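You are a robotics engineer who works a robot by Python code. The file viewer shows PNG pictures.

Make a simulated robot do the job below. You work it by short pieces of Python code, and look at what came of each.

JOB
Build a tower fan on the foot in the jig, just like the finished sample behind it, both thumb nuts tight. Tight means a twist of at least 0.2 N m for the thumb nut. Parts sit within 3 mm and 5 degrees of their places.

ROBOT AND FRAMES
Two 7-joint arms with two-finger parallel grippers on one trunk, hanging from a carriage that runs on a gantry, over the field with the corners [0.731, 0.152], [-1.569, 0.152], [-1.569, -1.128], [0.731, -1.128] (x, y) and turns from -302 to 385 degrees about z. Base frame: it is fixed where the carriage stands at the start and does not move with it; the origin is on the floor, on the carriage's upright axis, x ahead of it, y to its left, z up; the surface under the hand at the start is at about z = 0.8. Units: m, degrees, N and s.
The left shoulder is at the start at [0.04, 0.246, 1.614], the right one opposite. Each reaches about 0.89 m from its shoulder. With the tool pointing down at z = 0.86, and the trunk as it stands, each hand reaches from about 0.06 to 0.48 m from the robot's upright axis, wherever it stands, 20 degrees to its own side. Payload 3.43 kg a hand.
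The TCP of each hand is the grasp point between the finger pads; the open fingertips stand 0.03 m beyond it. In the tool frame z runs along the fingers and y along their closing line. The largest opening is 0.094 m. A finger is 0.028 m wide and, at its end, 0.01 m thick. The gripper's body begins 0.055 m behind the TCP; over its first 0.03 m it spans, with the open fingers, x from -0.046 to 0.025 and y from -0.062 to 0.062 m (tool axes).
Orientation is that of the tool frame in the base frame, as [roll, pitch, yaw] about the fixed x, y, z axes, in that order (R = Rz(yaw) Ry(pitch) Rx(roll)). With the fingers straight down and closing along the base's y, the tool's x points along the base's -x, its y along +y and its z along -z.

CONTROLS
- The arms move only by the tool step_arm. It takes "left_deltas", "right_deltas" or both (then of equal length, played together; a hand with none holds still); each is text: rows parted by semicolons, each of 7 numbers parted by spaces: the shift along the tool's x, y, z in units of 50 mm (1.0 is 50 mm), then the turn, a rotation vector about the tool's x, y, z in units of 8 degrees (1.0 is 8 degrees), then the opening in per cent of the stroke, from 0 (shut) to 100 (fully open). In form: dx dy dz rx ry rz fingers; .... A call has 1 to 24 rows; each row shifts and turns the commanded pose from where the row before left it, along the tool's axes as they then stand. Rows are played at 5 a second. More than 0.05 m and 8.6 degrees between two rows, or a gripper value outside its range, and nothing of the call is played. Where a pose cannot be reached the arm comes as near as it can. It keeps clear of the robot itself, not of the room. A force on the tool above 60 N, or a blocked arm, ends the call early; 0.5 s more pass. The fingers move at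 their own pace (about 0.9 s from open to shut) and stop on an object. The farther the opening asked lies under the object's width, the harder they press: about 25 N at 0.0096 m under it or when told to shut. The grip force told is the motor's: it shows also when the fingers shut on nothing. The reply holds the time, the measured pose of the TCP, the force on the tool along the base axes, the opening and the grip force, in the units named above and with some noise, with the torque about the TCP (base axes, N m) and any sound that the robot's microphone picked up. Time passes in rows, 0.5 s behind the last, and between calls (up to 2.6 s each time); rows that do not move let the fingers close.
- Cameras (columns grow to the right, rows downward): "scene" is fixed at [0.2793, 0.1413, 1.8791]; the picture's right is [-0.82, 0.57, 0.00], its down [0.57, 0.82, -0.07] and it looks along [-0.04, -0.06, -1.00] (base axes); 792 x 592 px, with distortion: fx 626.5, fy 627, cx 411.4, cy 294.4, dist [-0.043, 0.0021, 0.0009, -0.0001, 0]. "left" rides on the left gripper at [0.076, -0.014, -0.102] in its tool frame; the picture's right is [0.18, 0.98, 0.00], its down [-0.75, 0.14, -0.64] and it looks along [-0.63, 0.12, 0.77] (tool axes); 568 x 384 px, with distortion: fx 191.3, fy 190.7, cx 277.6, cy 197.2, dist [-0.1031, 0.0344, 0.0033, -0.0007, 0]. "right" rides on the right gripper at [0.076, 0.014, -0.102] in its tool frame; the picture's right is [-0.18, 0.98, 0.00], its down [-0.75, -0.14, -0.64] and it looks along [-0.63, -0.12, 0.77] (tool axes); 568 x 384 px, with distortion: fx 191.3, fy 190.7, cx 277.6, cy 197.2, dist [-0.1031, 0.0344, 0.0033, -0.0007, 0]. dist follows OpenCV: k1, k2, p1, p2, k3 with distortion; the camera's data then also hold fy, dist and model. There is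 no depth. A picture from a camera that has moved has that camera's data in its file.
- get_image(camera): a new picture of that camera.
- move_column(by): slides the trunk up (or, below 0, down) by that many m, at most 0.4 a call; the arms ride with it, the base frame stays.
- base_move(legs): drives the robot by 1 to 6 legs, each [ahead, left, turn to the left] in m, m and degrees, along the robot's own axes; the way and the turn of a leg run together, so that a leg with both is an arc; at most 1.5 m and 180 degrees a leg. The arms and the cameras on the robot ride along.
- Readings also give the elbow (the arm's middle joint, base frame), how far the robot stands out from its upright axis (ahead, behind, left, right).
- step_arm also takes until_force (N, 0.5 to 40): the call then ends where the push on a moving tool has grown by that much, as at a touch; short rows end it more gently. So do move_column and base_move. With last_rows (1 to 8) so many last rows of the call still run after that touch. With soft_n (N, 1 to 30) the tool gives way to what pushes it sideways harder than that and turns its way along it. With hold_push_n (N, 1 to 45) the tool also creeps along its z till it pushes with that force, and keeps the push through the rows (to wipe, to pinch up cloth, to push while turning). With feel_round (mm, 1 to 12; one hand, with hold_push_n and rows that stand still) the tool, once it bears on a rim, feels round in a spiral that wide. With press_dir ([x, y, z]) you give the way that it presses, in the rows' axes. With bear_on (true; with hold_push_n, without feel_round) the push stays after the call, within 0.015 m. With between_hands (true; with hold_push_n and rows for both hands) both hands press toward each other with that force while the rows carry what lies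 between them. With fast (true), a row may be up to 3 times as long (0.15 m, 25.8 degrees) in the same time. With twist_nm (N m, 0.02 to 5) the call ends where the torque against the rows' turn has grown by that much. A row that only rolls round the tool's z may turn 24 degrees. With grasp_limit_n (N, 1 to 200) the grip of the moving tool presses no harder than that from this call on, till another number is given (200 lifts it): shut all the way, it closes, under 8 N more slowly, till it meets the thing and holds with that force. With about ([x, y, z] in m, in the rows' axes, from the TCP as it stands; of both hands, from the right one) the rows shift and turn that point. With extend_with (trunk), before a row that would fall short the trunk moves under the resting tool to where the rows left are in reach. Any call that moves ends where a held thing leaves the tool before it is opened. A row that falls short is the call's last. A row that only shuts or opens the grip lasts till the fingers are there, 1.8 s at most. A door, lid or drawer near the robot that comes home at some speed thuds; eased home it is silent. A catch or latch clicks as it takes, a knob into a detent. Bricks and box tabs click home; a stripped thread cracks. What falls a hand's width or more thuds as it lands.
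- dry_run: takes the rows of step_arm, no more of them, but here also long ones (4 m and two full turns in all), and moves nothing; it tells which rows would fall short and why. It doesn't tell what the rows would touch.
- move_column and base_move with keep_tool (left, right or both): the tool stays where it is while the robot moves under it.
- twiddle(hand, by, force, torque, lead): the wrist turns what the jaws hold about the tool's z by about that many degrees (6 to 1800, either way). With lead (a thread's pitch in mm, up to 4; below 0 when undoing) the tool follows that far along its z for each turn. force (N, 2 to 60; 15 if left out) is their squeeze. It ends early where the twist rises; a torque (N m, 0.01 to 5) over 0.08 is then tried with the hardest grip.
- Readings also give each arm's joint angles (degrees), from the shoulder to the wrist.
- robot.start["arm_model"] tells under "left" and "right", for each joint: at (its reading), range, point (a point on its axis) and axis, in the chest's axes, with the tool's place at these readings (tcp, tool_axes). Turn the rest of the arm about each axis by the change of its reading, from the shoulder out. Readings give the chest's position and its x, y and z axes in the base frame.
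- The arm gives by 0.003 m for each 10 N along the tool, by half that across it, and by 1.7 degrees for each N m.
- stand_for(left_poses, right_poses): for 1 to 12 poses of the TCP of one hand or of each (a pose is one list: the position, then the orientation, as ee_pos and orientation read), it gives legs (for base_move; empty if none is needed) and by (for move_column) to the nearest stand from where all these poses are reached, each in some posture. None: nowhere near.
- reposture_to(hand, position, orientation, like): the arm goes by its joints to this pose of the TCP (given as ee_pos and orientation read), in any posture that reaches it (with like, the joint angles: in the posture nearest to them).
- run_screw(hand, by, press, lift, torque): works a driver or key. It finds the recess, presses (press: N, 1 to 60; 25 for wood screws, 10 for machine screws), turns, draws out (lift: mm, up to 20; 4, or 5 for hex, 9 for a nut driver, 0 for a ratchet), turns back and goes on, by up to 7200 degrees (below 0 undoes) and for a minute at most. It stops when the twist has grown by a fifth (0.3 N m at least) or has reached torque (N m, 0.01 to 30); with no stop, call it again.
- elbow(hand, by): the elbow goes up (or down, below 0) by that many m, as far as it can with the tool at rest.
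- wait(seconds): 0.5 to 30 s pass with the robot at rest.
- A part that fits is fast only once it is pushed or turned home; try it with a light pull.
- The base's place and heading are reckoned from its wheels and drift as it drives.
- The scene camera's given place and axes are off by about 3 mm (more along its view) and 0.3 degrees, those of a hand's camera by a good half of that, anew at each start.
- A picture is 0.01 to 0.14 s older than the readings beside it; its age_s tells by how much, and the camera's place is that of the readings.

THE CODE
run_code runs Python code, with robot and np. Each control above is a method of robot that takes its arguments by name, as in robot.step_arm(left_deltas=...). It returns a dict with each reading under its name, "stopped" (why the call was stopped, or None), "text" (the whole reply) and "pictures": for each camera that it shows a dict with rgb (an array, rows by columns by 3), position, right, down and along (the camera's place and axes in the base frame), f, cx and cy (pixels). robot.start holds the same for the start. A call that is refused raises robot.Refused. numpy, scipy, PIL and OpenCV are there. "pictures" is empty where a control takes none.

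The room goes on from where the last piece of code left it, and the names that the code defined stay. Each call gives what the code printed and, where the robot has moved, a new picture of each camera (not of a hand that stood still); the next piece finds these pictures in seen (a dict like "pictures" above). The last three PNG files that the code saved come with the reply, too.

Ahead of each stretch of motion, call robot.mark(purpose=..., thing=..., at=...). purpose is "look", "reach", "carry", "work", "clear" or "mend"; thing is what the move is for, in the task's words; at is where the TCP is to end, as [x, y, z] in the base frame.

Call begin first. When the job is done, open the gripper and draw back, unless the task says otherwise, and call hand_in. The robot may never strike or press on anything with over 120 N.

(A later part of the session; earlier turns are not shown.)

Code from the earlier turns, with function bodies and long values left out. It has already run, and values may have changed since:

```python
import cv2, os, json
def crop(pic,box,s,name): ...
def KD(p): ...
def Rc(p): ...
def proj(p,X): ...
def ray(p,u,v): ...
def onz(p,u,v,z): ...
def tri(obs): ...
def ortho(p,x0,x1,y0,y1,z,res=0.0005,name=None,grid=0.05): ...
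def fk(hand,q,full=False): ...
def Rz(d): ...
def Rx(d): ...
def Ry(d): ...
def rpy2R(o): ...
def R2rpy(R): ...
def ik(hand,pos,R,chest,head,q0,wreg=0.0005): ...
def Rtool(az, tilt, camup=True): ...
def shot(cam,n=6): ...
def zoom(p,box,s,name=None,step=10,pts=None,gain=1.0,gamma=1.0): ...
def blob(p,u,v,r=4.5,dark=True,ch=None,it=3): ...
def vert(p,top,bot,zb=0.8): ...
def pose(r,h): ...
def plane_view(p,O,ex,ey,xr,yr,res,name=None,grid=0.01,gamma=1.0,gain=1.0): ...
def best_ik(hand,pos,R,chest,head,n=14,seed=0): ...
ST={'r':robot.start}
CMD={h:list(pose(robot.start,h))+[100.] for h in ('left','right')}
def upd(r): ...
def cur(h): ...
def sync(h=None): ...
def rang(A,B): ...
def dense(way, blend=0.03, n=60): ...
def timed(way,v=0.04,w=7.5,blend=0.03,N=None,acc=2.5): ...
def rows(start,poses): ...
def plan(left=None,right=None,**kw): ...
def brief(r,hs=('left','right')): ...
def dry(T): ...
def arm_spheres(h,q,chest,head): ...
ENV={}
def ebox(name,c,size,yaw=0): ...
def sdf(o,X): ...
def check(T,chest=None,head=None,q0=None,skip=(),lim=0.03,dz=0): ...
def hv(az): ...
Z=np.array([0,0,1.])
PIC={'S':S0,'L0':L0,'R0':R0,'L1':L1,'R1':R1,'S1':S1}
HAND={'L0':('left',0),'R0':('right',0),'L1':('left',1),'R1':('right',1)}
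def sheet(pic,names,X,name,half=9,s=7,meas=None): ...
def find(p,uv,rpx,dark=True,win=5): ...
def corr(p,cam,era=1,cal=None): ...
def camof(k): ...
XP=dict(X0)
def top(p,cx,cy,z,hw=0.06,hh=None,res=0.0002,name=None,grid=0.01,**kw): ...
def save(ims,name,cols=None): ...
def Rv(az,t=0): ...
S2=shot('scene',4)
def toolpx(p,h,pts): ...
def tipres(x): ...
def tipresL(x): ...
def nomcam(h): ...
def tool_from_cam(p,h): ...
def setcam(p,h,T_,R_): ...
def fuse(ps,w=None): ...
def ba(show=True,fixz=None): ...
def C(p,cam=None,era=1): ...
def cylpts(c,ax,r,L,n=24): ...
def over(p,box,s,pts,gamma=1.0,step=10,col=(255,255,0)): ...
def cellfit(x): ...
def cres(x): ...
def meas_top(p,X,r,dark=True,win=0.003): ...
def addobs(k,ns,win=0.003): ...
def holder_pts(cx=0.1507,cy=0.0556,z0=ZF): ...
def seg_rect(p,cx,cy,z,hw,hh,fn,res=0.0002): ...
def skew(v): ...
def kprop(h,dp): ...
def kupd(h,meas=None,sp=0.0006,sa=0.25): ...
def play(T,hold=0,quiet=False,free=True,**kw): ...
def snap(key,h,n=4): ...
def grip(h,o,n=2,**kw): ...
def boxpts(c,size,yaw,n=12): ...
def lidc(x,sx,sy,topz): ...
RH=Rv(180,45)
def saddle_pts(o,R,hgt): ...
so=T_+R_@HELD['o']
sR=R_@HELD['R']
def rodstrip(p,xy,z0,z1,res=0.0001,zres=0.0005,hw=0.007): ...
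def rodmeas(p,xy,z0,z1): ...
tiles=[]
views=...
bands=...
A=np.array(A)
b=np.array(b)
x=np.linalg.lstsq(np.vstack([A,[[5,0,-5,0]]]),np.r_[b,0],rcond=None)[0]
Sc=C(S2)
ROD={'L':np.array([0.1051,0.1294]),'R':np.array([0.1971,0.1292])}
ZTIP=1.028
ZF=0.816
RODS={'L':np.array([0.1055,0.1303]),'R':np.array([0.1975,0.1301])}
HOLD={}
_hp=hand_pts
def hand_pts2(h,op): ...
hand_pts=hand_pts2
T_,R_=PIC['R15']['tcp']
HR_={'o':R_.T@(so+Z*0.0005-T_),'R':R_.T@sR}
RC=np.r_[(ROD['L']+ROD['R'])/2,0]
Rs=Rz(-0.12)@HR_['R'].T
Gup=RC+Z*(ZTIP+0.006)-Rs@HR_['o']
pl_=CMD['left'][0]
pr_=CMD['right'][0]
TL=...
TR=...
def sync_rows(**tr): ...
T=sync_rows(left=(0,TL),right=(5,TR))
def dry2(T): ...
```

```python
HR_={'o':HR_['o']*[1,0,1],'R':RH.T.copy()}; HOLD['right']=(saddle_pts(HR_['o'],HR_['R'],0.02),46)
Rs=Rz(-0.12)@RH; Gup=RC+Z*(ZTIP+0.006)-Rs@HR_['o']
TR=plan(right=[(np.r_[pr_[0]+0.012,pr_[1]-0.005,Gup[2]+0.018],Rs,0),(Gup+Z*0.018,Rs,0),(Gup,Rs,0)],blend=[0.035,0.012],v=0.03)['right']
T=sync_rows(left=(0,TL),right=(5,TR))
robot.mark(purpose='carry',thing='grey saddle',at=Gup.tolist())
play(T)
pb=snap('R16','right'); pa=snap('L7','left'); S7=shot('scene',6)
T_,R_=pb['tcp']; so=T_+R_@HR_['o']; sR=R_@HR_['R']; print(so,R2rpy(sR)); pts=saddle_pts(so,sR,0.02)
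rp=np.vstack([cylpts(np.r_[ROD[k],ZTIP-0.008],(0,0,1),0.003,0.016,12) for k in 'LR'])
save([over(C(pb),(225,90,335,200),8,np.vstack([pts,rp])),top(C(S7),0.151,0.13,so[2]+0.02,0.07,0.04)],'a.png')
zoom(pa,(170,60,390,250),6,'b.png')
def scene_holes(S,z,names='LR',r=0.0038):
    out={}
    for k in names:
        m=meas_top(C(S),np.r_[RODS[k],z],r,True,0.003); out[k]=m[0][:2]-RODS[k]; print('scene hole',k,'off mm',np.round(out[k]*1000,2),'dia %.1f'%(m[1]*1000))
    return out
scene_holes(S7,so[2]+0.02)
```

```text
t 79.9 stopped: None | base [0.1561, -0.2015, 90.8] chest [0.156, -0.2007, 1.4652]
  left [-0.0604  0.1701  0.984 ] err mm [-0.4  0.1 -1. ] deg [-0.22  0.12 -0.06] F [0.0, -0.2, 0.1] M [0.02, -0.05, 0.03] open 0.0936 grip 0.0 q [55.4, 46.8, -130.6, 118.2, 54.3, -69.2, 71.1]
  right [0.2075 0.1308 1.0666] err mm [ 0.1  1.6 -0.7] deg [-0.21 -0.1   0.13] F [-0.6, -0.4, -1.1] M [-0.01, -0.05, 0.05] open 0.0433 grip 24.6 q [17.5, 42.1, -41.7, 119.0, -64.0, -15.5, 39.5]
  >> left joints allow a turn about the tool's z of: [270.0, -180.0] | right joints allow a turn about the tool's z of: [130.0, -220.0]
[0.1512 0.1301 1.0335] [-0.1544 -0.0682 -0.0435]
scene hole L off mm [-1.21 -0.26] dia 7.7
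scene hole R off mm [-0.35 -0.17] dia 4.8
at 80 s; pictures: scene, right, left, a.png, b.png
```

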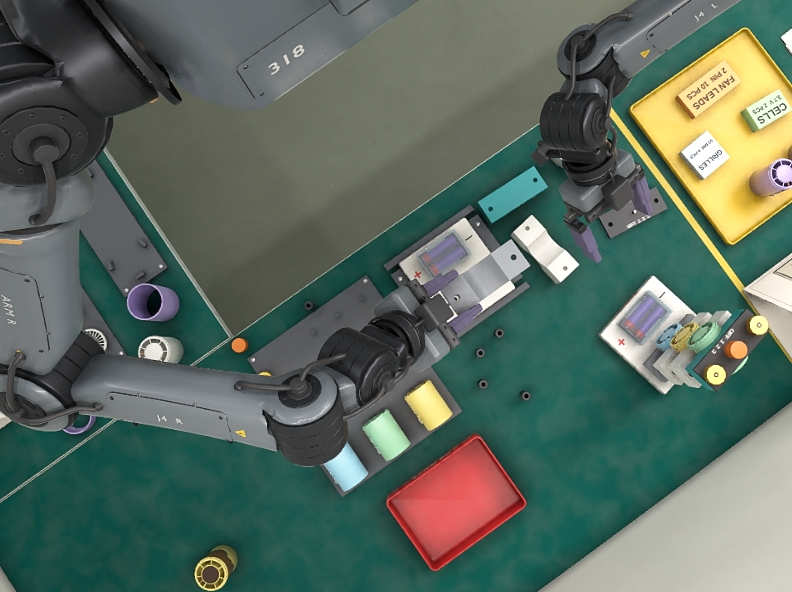

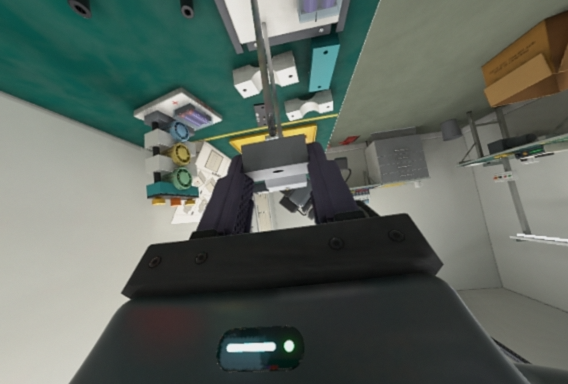

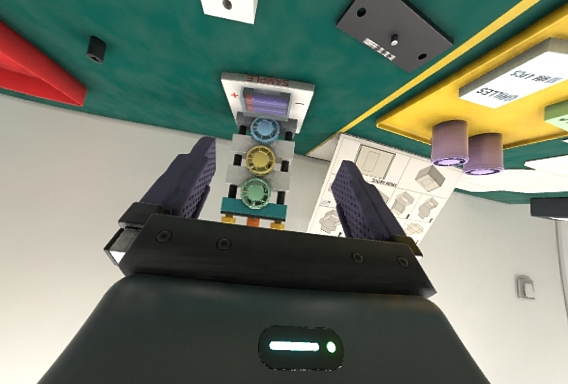

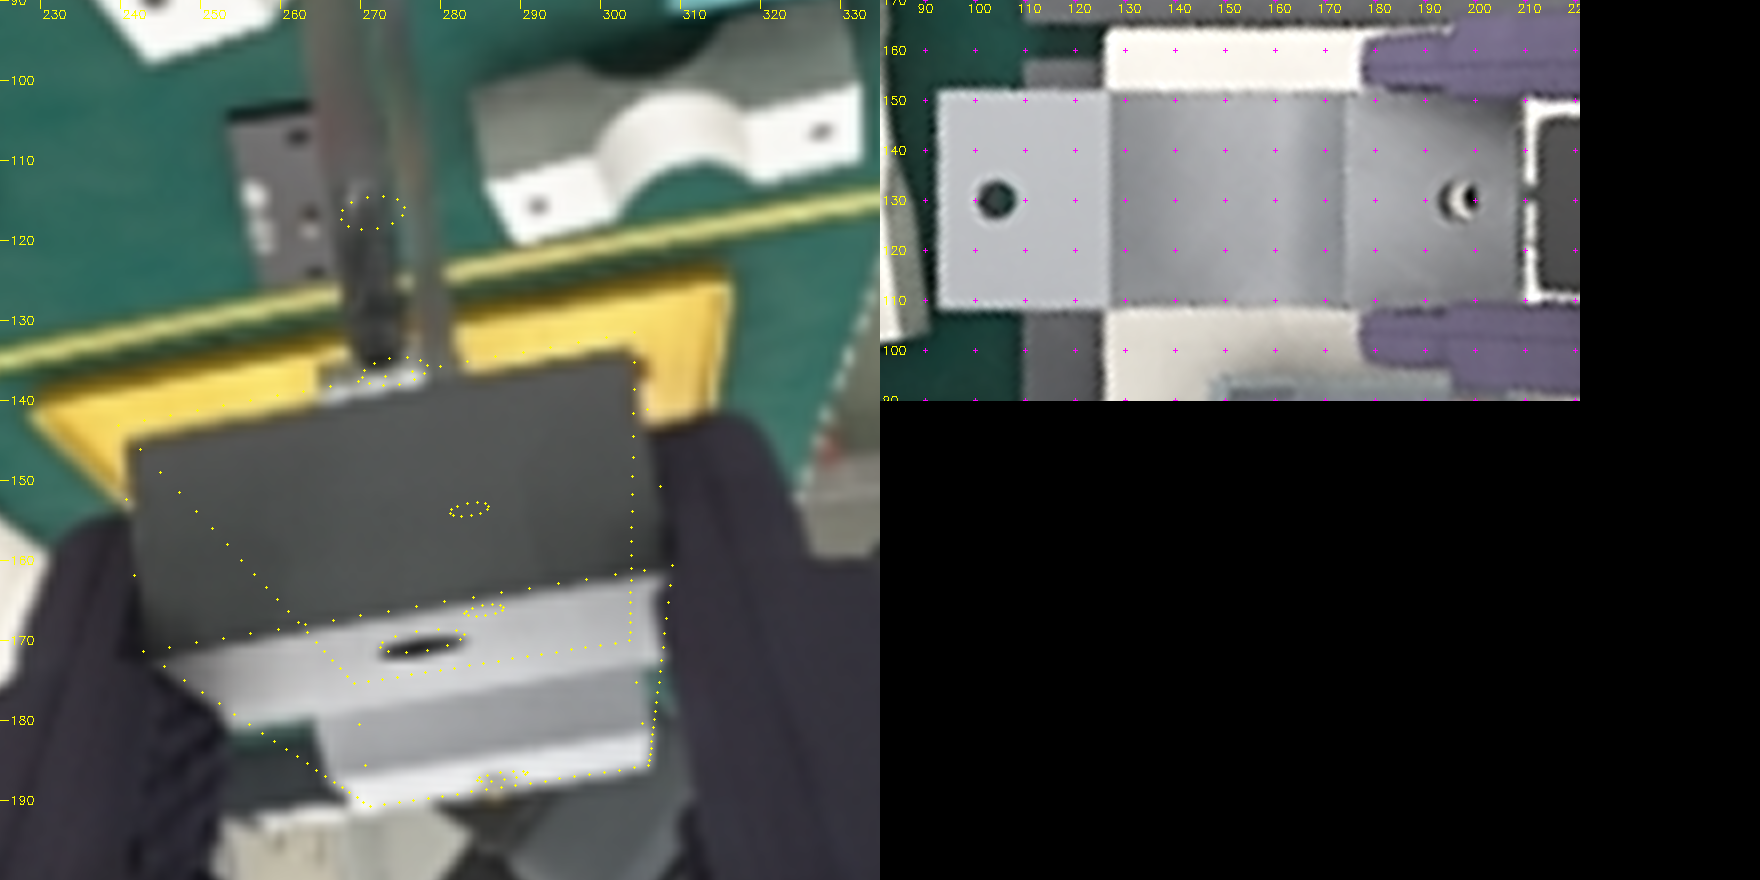

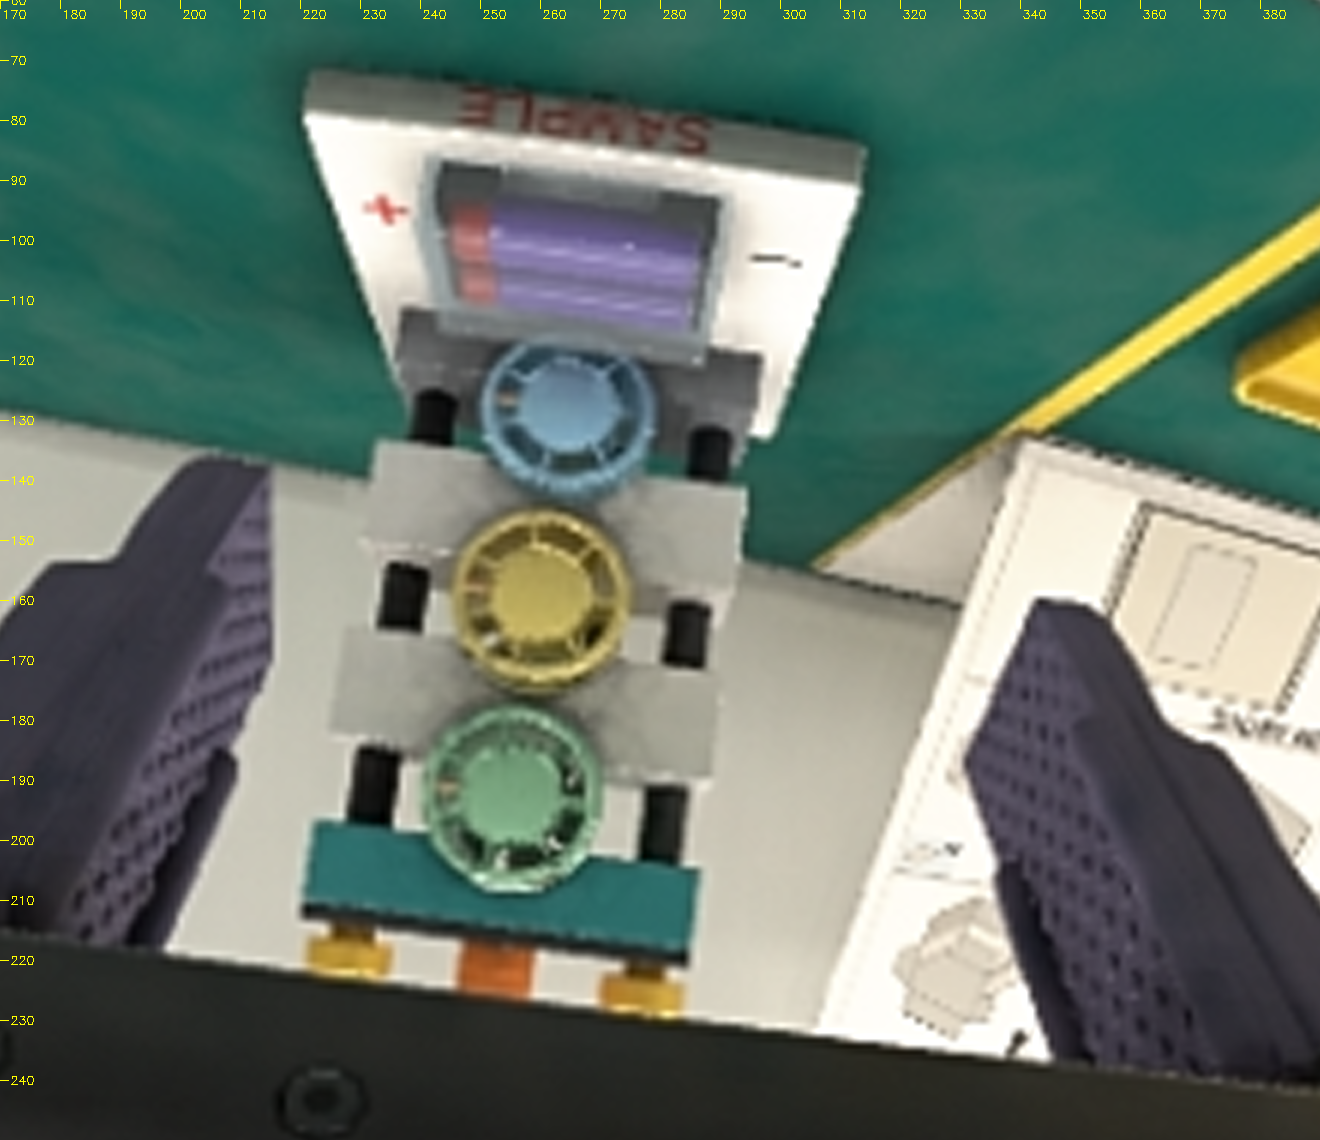

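```python
p0=CMD['right'][0]+np.array([0.001,0.0001,0]); R_=CMD['right'][1]
r=play(plan(right=[(p0-Z*0.002,R_,0),(p0-Z*0.020,R_,0)],v=0.004,blend=0.001),until_force=3)
pb=snap(None,'right'); T_,R_=pb['tcp']; so=T_+R_@HR_['o']; sR=R_@HR_['R']; print(so); pts=saddle_pts(so,sR,0.02); S7=shot('scene',4)
save([over(C(pb),(225,90,335,200),6,np.vstack([pts,rp])),top(C(S7),0.151,0.13,so[2]+0.02,0.07,0.04)],'a.png')
```

```text
t 81.7 stopped: None | base [0.1561, -0.2015, 90.8] chest [0.156, -0.2007, 1.4652]
  right [0.2087 0.1291 1.0472] err mm [ 0.2 -1.   0.2] deg [-0.11 -0.09  0.05] F [-0.7, 0.3, -0.1] M [0.02, 0.02, 0.03] open 0.0433 grip 25.1 q [15.9, 41.9, -42.4, 116.3, -61.8, -15.5, 35.5]
  >> right joints allow a turn about the tool's z of: [140.0, -210.0]
[0.1525 0.1292 1.014 ]
at 82 s; pictures: scene, right, a.png
```

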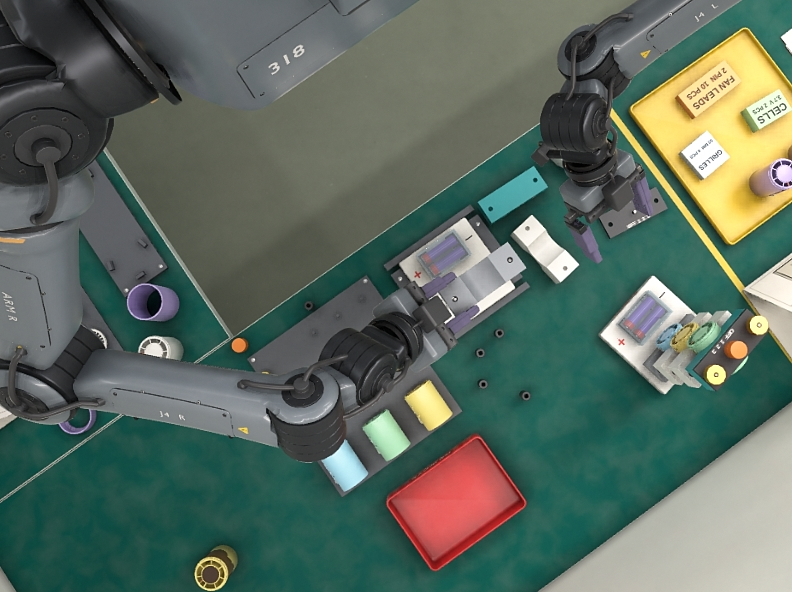

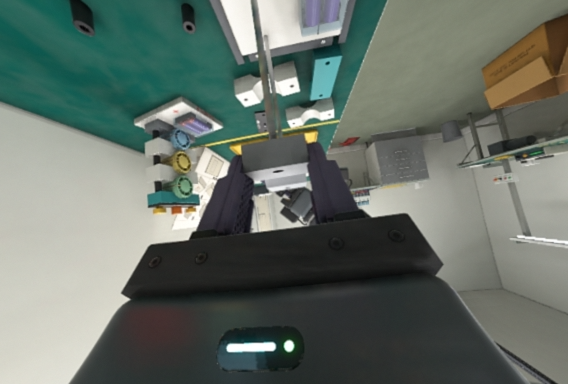

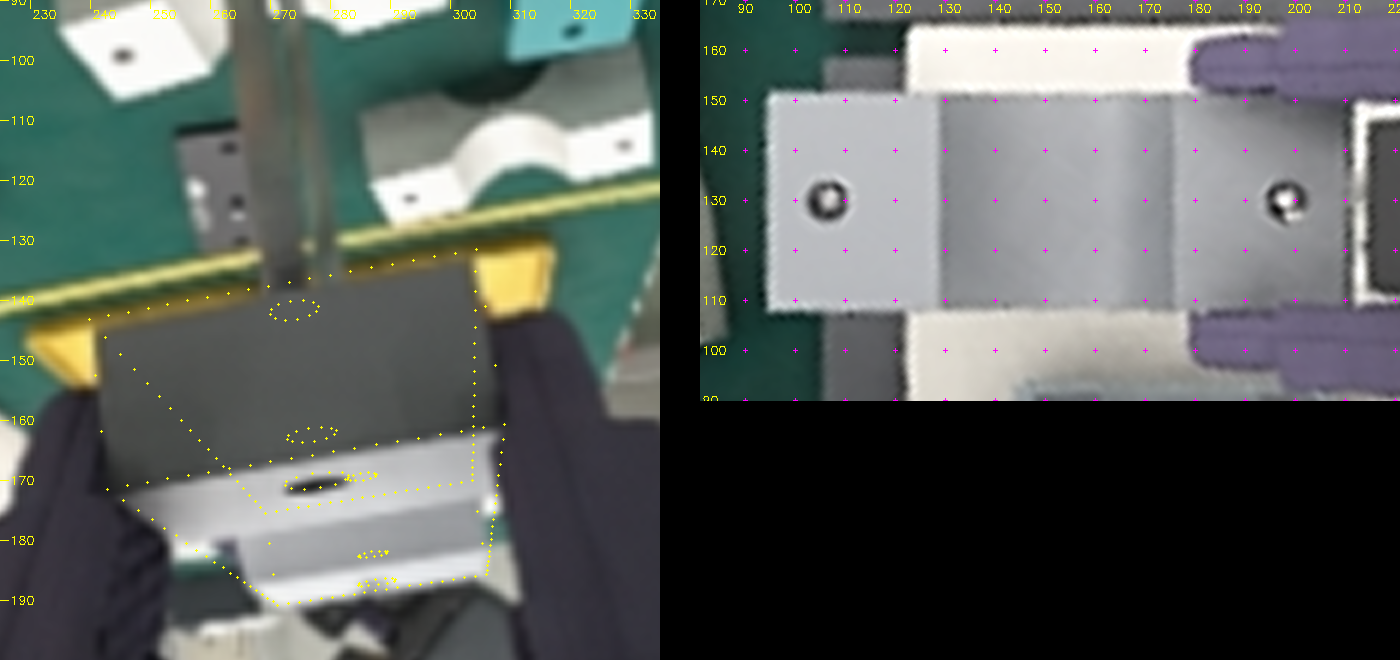

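```python
p0=CMD['right'][0]+np.array([-0.0005,0,0]); R_=CMD['right'][1]
zend=ZF-(R_@HR_['o'])[2]
T=plan(right=[(p0-Z*0.005,R_,0),((p0[0],p0[1],zend-0.003),R_,0)],v=0.011,blend=0.002); check(T); dry2(T)
robot.mark(purpose='carry',thing='grey saddle',at=[p0[0],p0[1],zend])
r=play(T,until_force=6); print('expected seat',zend)
pb=snap('R17','right'); T_,R_=pb['tcp']; so=T_+R_@HR_['o']; sR=R_@HR_['R']; print(so); pts=saddle_pts(so,sR,0.02); S7=shot('scene',4)
save([over(C(pb),(225,100,335,210),6,np.vstack([pts,rp])),top(C(S7),0.151,0.13,so[2]+0.02,0.07,0.04)],'a.png')
```

```text
right 21 rows, ik err mm 0.0 q end [12, 30, -52, 79, -45, -6, 3] near: ['held-jig -3mm@20', 'finger-jig -1mm@20', 'held-rodL -0mm@3', 'held-rodR -0mm@3', 'body-rodR 13mm@12', 'held-table 13mm@20', 'finger-table 15mm@20', 'finger-holder 16mm@18', 'finger-rodR 18mm@5', 'held-holder 25mm@17', 'body-dY 27mm@20']
21 rows, dry: every row is in reach
t 90.8 stopped: stopped in row 21 (right hand): the force on the tool changed by as much as was asked; the commanded pose now lies on the row's line, as far along as the tool got | base [0.1561, -0.2015, 90.8] chest [0.156, -0.2007, 1.4652]
  right [0.2077 0.1299 0.8502] err mm [-0.3  0.2  0.2] deg [-0.17 -0.08  0.12] F [-0.6, -0.8, 0.8] M [-0.08, 0.03, -0.02] open 0.0433 grip 25.0 q [12.3, 30.2, -51.7, 79.6, -45.3, -6.8, 3.9]
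  >> right joints allow a turn about the tool's z of: [210.0, -230.0] | stopped in row 21 (right hand): the force on the tool changed by as much as was asked; the commanded pose now lies on the row's line, as far along as the tool got
expected seat 0.8493021866183824
[0.1514 0.1296 0.8168]
at 91 s; pictures: scene, right, a.png
```

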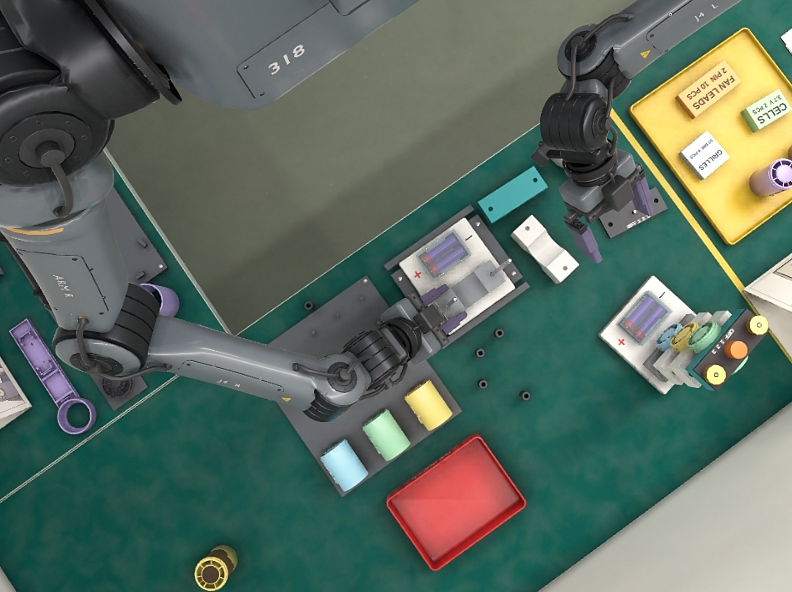

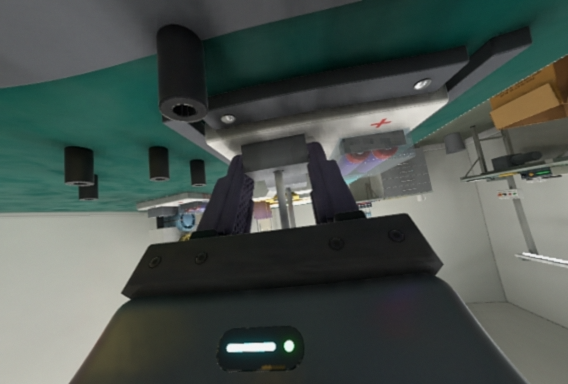

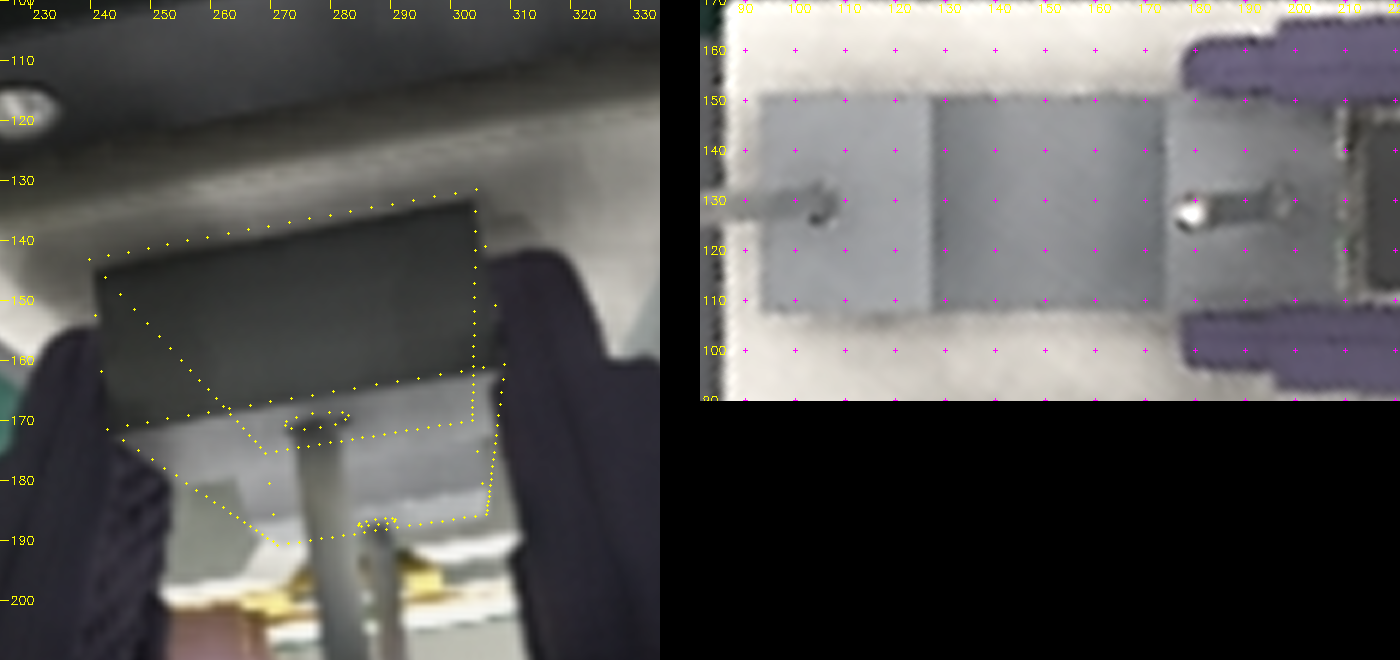

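```python
ZF=0.817; ZG=ZF+0.0195
HOLD.pop('right',None); ebox('s1',(0.1511,0.1293,ZF+0.01),(.116,.044,.02))
for i in range(6): ebox('sp%d'%i,XP['sp%d'%i]-Z*0.013,(.015,.015,.026))
def tipgeom(t):
    s,c=np.sin(np.radians(t)),np.cos(np.radians(t)); return 0.0297*s-0.014*c,0.0297*c+0.014*s
def spgrip(n,az,t=45,ahead=0.002,gap=0.003):
    f,dep=tipgeom(t); b=XP[n]-Z*0.0258
    return b-hv(az)*(f+ahead)+Z*(gap+dep),Rv(az,t),b
G,R_,b=spgrip('sp4',163)
p0=CMD['right'][0].copy()
T=plan(right=[(p0+np.array([0.022,0,0.03]),None,55),(G+Z*0.035-hv(163)*0.008,R_,36),(G,R_,36)],v=0.02,blend=0.02); check(T,skip=('s1',)); ok=dry2(T)
```

```text
right 9 rows, ik err mm 0.0 q end [3, 37, -44, 83, -35, -3, 9] near: ['finger-rodR 1mm@0', 'finger-plate 3mm@8', 'finger-sp4 8mm@8', 'finger-table 8mm@8', 'finger-jig 8mm@0', 'body-rodR 16mm@0', 'body-dY 20mm@8', 'body-dG 25mm@8', 'finger-holder 26mm@1']
9 rows, dry: every row is in reach
at 91 s; pictures: scene
```

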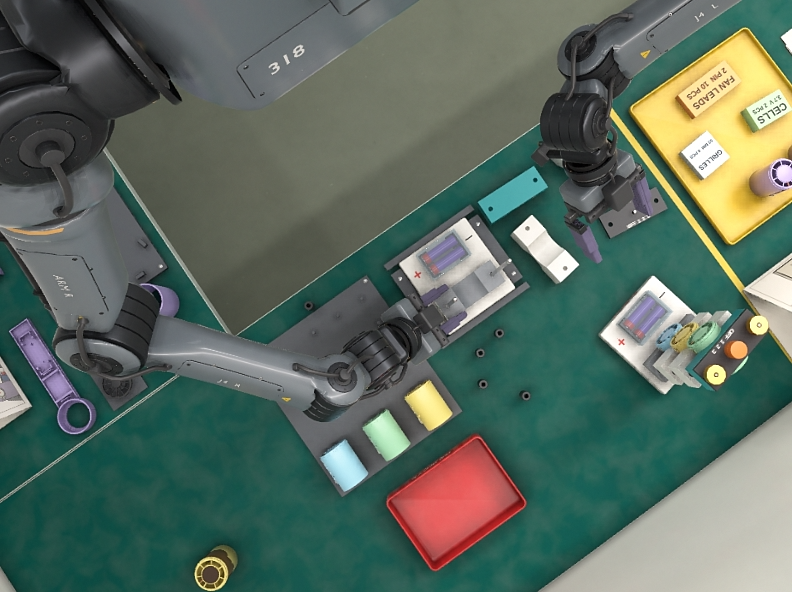

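```python
robot.mark(purpose='clear',thing='grey saddle',at=p0.tolist())
grip('right',58,1,quiet=True)
robot.mark(purpose='reach',thing='spacer',at=G.tolist())
T=plan(right=[(p0+np.array([0.022,0,0.03]),None,58),(G+Z*0.035-hv(163)*0.008,R_,36),(G,R_,36)],v=0.02,blend=0.02)
play(T)
pb=snap(None,'right')
def sp_pts(b,ax=Z): return np.vstack([cylpts(b+ax*0.013,ax,0.00725,0.026,16),cylpts(b+ax*0.026,ax,0.0037,0.0,10)])
save([over(C(pb),(225,115,335,205),8,sp_pts(b),gamma=0.6)],'a.png')
```

```text
t 93.8 stopped: None | base [0.1561, -0.2015, 90.8] chest [0.156, -0.2007, 1.4652]
  right [0.2895 0.1442 0.8366] err mm [-0.1 -0.6 -2.1] deg [-0.1  -0.08  0.17] F [-0.1, 0.6, 0.1] M [0.0, -0.01, -0.01] open 0.0336 grip 0.0 q [3.0, 37.2, -44.0, 82.6, -35.2, -3.5, 8.8]
  >> right joints allow a turn about the tool's z of: [210.0, -230.0]
at 94 s; pictures: scene, right, a.png
```

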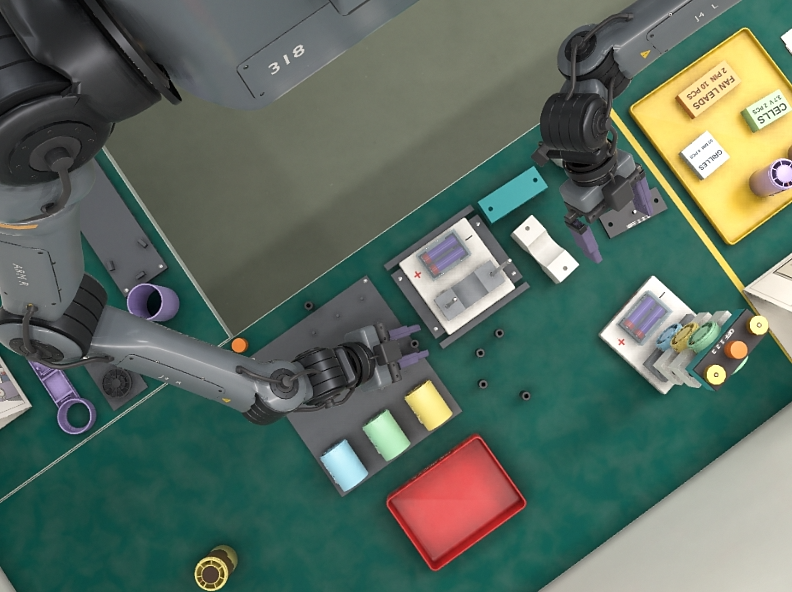

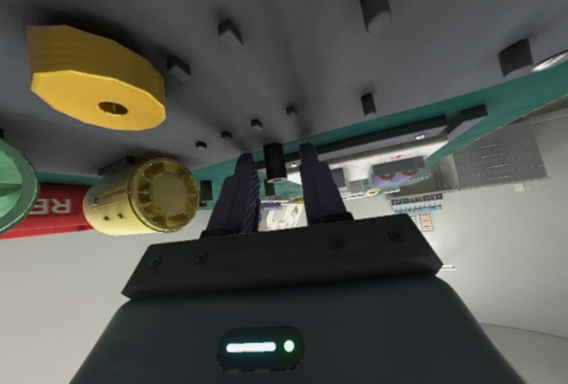

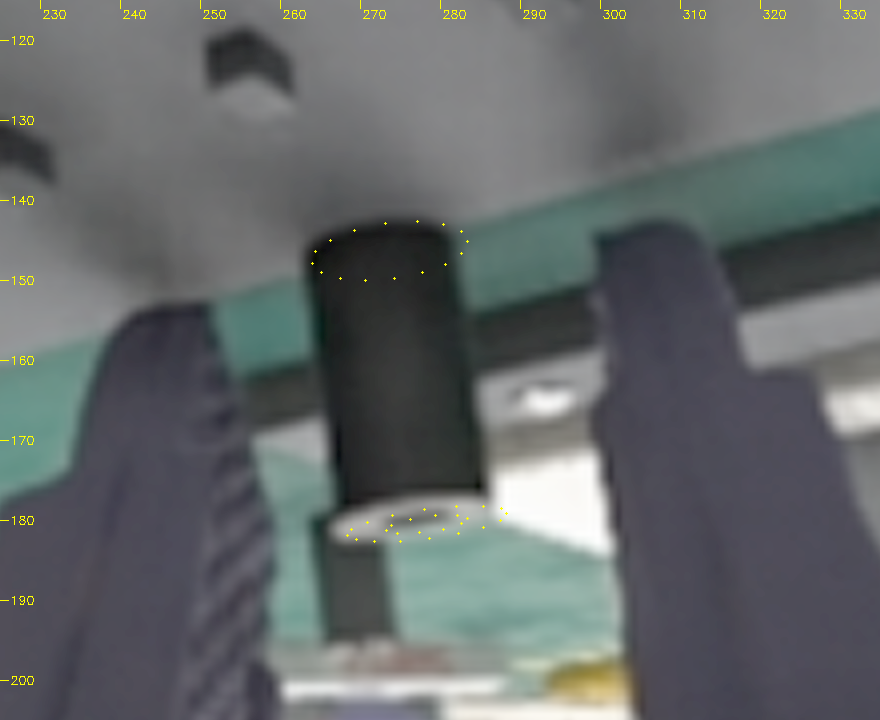

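```python
G=CMD['right'][0]-CMD['right'][1][:,1]*0.0011
play({'right':[(G,CMD['right'][1],30),(G,CMD['right'][1],0),(G,CMD['right'][1],0)]})
pb=snap(None,'right'); T_,R_=pb['tcp']
SP={'o':(R_.T@(b-T_))*[1,0,1],'R':R_.T.copy()}; print(SP['o']); ENV.pop('sp4')
HOLD['right']=(sp_pts(np.zeros(3))@SP['R'].T+SP['o'],15)
i1=over(C(pb),(235,125,315,205),7,sp_pts(T_+R_@SP['o']),gamma=0.6)
Rs=Rv(163,45); Gup=np.r_[ROD['R'],ZTIP+0.005]-Rs@SP['o']
T=plan(right=[(G+Z*0.06,Rs,0),(Gup+np.array([0.04,-0.005,0.022]),Rs,0),(Gup+Z*0.016,Rs,0),(Gup,Rs,0)],blend=[0.03,0.025,0.012],v=0.045); check(T)
if ST['r']['right_opening']>0.011 and dry2(T):
    robot.mark(purpose='carry',thing='spacer',at=[Gup[0],Gup[1],ZG+0.033])
    play(T)
    pb=snap(None,'right'); T_,R_=pb['tcp']; bb=T_+R_@SP['o']; S7=shot('scene',6); print(bb)
    save([i1,over(C(pb),(235,105,315,205),7,np.vstack([sp_pts(bb),rp]),gamma=0.6),top(C(S7),0.1975,0.1301,bb[2]+0.026,0.02,res=0.00008,grid=0.005,gamma=0.6)],'a.png')
    scene_holes(S7,bb[2]+0.026,'R')
```

```text
t 94.7 stopped: None | base [0.1561, -0.2015, 90.8] chest [0.156, -0.2007, 1.4652]
  right [0.2889 0.1445 0.8366] err mm [-0.9 -1.  -0.5] deg [-0.08 -0.08  0.16] F [0.7, -0.5, -0.1] M [-0.01, 0.0, -0.01] open 0.014 grip 24.9 q [3.2, 37.2, -44.0, 82.4, -35.3, -3.3, 8.8]
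  >> left_mean force: [-0.19, 0.25, -0.25] | right_mean force: [0.2, 0.34, -0.14] | right joints allow a turn about the tool's z of: [210.0, -230.0]
[ 0.0137 -0.      0.0319]
right 9 rows, ik err mm 0.0 q end [7, 44, -39, 126, -51, -28, 45] near: ['held-rodR 6mm@8', 'finger-rodR 7mm@8', 'held-plate 14mm@0', 'finger-plate 15mm@0', 'held-table 19mm@0', 'finger-table 20mm@0', 'finger-jig 25mm@0', 'body-dG 26mm@0', 'body-dY 27mm@0', 'held-jig 27mm@0']
9 rows, dry: every row is in reach
t 97.0 stopped: None | base [0.1561, -0.2015, 90.8] chest [0.1559, -0.2007, 1.4652]
  right [0.2084 0.1263 1.0659] err mm [-1.   0.9  0.7] deg [-0.1  -0.08  0.17] F [-0.1, 0.8, 1.0] M [0.01, -0.01, 0.0] open 0.014 grip 25.4 q [7.4, 43.7, -38.7, 125.9, -52.2, -27.9, 45.1]
  >> right joints allow a turn about the tool's z of: [130.0, -220.0]
[0.1964 0.1296 1.0336]
scene hole R off mm [-2.87  0.82] dia 7.2
at 97 s; pictures: scene, right, a.png
```

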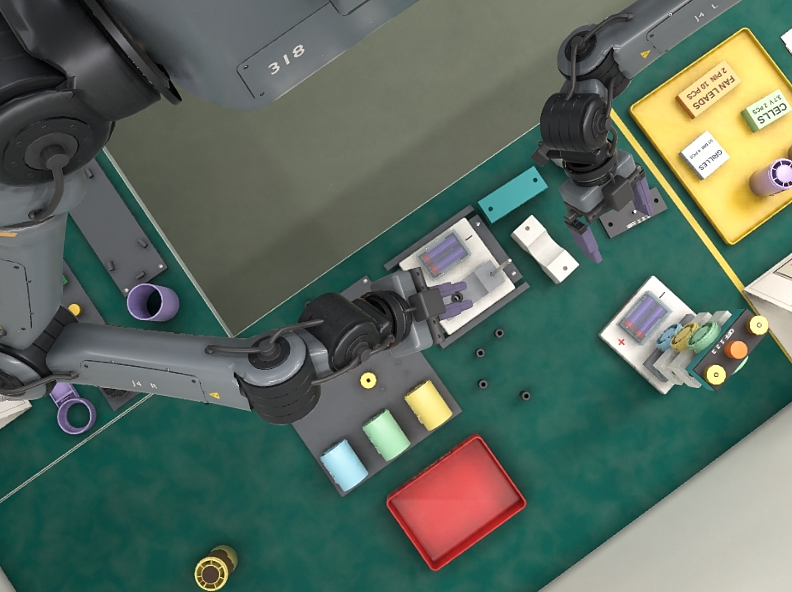

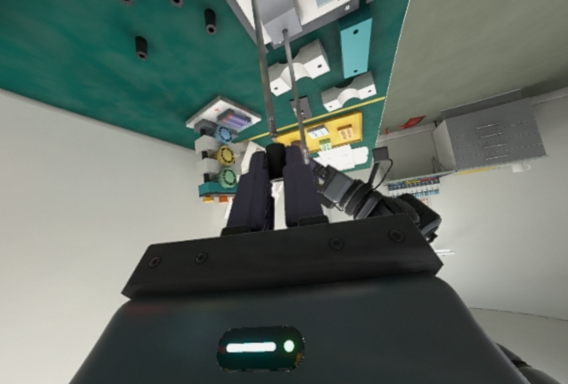

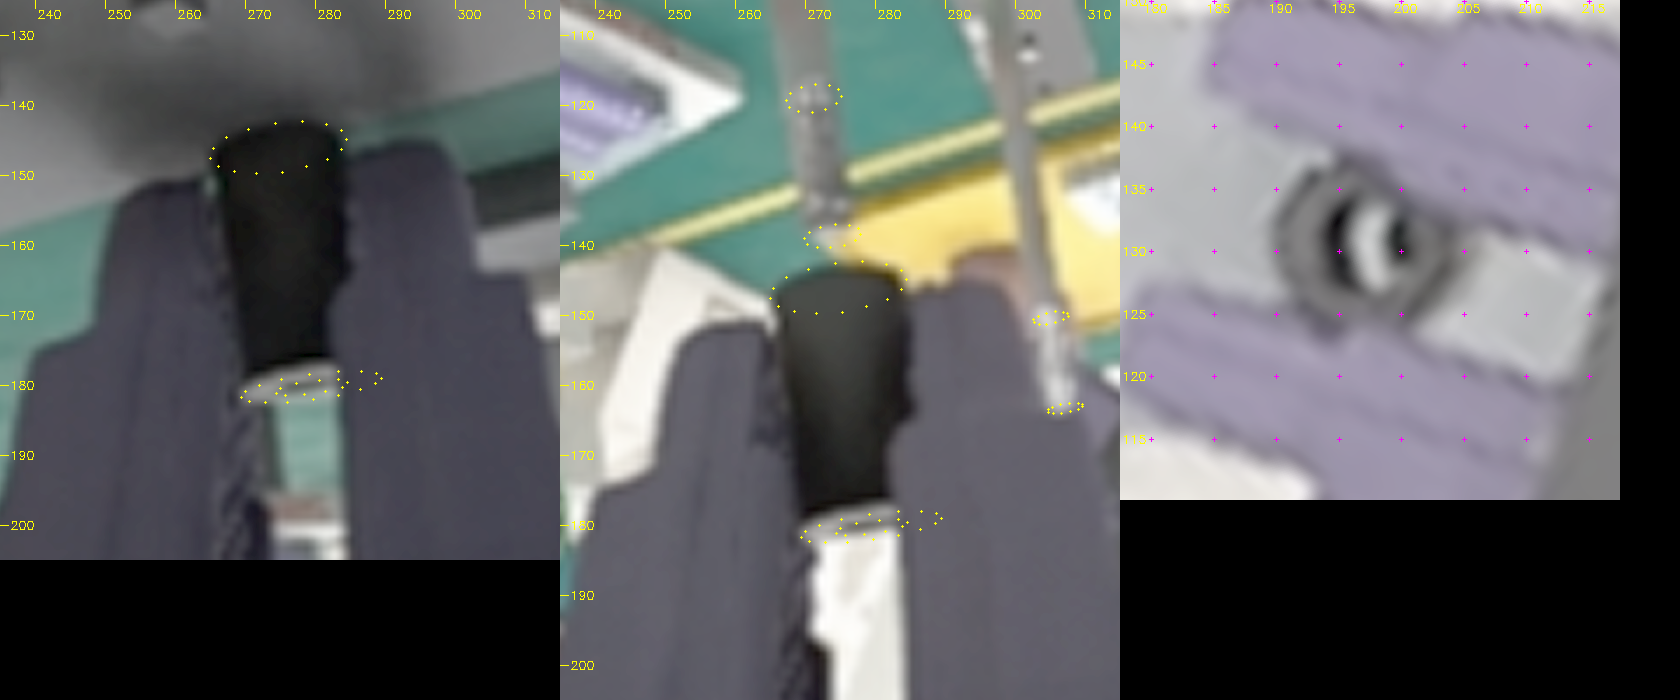

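```python
def ring_off(S,z,k,r0=0.0038,r1=0.0068):
    res=0.0001; im=top(C(S),RODS[k][0],RODS[k][1],z,0.014,res=res,grid=0).astype(np.float32).mean(2)
    n=int(0.0095/res); X,Y=np.meshgrid(np.arange(-n,n+1)*res,np.arange(-n,n+1)*res); d=np.hypot(X,Y)
    K=((d>r0)&(d<r1)).astype(np.float32); K/=K.sum(); K2=((d>r1+0.0006)&(d<r1+0.0022)).astype(np.float32); K-=K2/K2.sum()
    m=cv2.matchTemplate(im,K,cv2.TM_CCORR); j=np.unravel_index(np.argmin(m),m.shape)
    o=np.array([(j[1]+n)*res-0.014,0.014-(j[0]+n)*res]); print('ring off mm',np.round(o*1000,2)); return o
ring_off(S7,bb[2]+0.026,'R')
def thread_down(h,d,rel_z,zseat,enter=0.019,v=0.02,guard=3):
    # d: xy correction; rel_z: TCP height over the part's underside
    p0=CMD[h][0]+np.r_[d,0]; R_=CMD[h][1]
    r=play(plan(**{h:[(p0-Z*0.002,R_,0),(p0-Z*enter,R_,0)]},v=0.005,blend=0.001),until_force=guard,quiet=True)
    if r['stopped']: print('underside at',cur(h)[0][2]-rel_z); return False
    return slide(h,rel_z,zseat,v)
def slide(h,rel_z,zseat,v=0.02):
    p0=CMD[h][0]; R_=CMD[h][1]
    if p0[2]-rel_z-zseat>0.03:
        r=play(plan(**{h:[((p0[0],p0[1],zseat+rel_z+0.010),R_,0)]},v=v),free=False)
        if r['stopped'] or np.linalg.norm(ST['r'][h+'_ft_force'])>8: return False
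    r=play(plan(**{h:[((p0[0],p0[1],zseat+rel_z-0.004),R_,0)]},v=0.005),until_force=4,free=False)
    print('underside at %.4f, expected %.4f'%(cur(h)[0][2]-rel_z,zseat)); return abs(cur(h)[0][2]-rel_z-zseat)<0.003
relz=-(Rs@SP['o'])[2]
ok=thread_down('right',(0.0005,-0.0002),relz,ZG); print(ok)
pb=snap(None,'right'); T_,R_=pb['tcp']
save([over(C(pb),(225,115,335,205),7,sp_pts(T_+R_@SP['o']),gamma=0.6)],'a.png')
```

```text
ring off mm [-0.7  0. ]
t 101.2 stopped: None | base [0.1561, -0.2015, 90.8] chest [0.1561, -0.2006, 1.4652]
  right [0.2095 0.125  0.8779] err mm [ 0.4 -0.8 -0.8] deg [-0.01 -0.08  0.09] F [2.1, 1.5, 1.2] M [0.01, -0.01, -0.02] open 0.0131 grip 24.8 q [1.3, 33.8, -46.4, 94.0, -32.3, -15.9, 13.2]
  >> right joints allow a turn about the tool's z of: [200.0, -230.0]
t 102.7 stopped: stopped in row 5 (right hand): the force on the tool changed by as much as was asked; the commanded pose now lies on the row's line, as far along as the tool got | base [0.1561, -0.2015, 90.8] chest [0.156, -0.2007, 1.4651]
  right [0.2092 0.1252 0.868 ] err mm [ 0.1 -0.6  0.1] deg [-0.01 -0.08  0.09] F [-0.1, -0.1, 0.3] M [-0.02, 0.02, 0.0] open 0.0131 grip 25.4 q [1.6, 33.1, -46.8, 91.9, -31.8, -14.9, 12.1]
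  >> right joints allow a turn about the tool's z of: [200.0, -230.0] | stopped in row 5 (right hand): the force on the tool changed by as much as was asked; the commanded pose now lies on the row's line, as far along as the tool got
underside at 0.8358, expected 0.8365
True
at 103 s; pictures: scene, right, a.png
```

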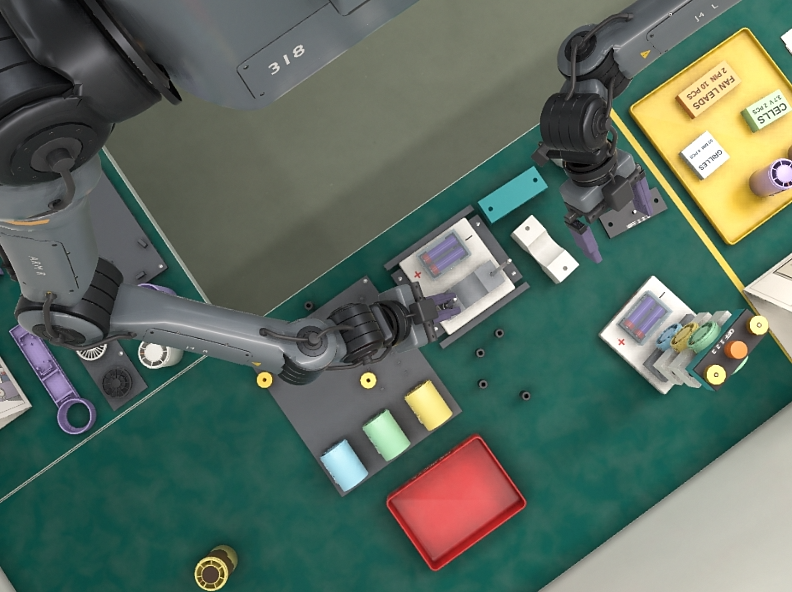

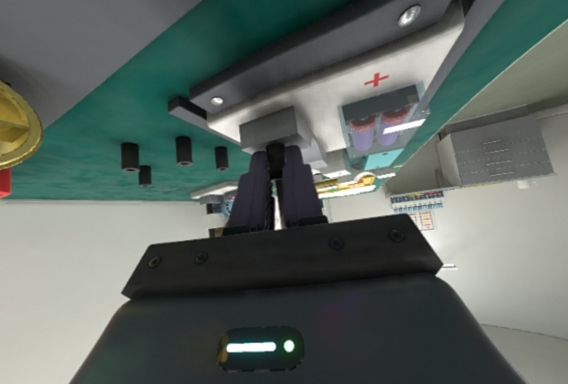

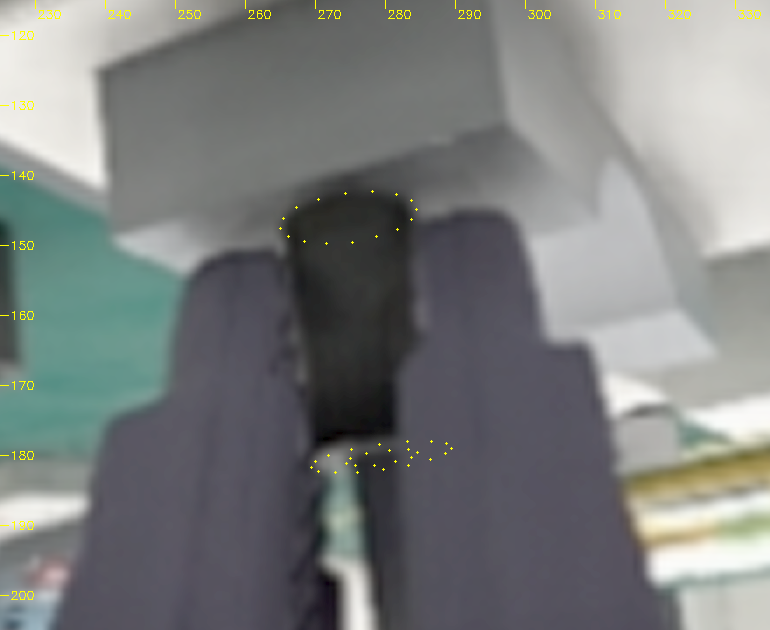

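```python
HOLD.pop('right',None); ZG=0.836; ebox('p1R',np.r_[ROD['R'],ZG+0.013],(.015,.015,.026))
p0=CMD['right'][0].copy(); R0_=CMD['right'][1]
robot.mark(purpose='clear',thing='spacer',at=p0.tolist())
grip('right',34,1,quiet=True)
G,Rg,b=spgrip('sp5',112)
T=plan(right=[(p0-hv(163)*0.035+Z*0.025,None,34),(G+Z*0.06-hv(112)*0.0,Rg,36),(G+Z*0.0005,Rg,36)],v=0.035,blend=0.03); check(T)
if dry2(T):
    robot.mark(purpose='reach',thing='spacer',at=G.tolist())
    play(T)
    pb=snap(None,'right')
    save([over(C(pb),(225,115,335,205),8,sp_pts(b),gamma=0.6)],'a.png')
print(ST['r']['left_elbow'])
```

```text
right 12 rows, ik err mm 0.0 q end [-41, 38, -33, 100, 18, -4, 20] near: ['finger-plate 1mm@11', 'finger-table 4mm@11', 'finger-s1 6mm@0', 'finger-p1R 6mm@0', 'finger-sp5 7mm@10', 'finger-rodR 12mm@0', 'finger-holder 21mm@0', 'body-rodR 22mm@0', 'finger-jig 27mm@0']
12 rows, dry: every row is in reach
t 106.3 stopped: None | base [0.1561, -0.2015, 90.8] chest [0.1559, -0.2007, 1.4652]
  right [ 0.3905 -0.0201  0.8338] err mm [ 0.2 -0.9 -0.9] deg [ 0.21  0.01 -0.17] F [0.1, -0.2, 0.0] M [0.0, -0.02, 0.01] open 0.0334 grip 0.0 q [-41.7, 38.0, -33.6, 99.9, 18.8, -4.3, 19.6]
  >> right joints allow a turn about the tool's z of: [190.0, -210.0]
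[-0.3247, 0.0278, 1.3079]
at 106 s; pictures: scene, right, a.png
```

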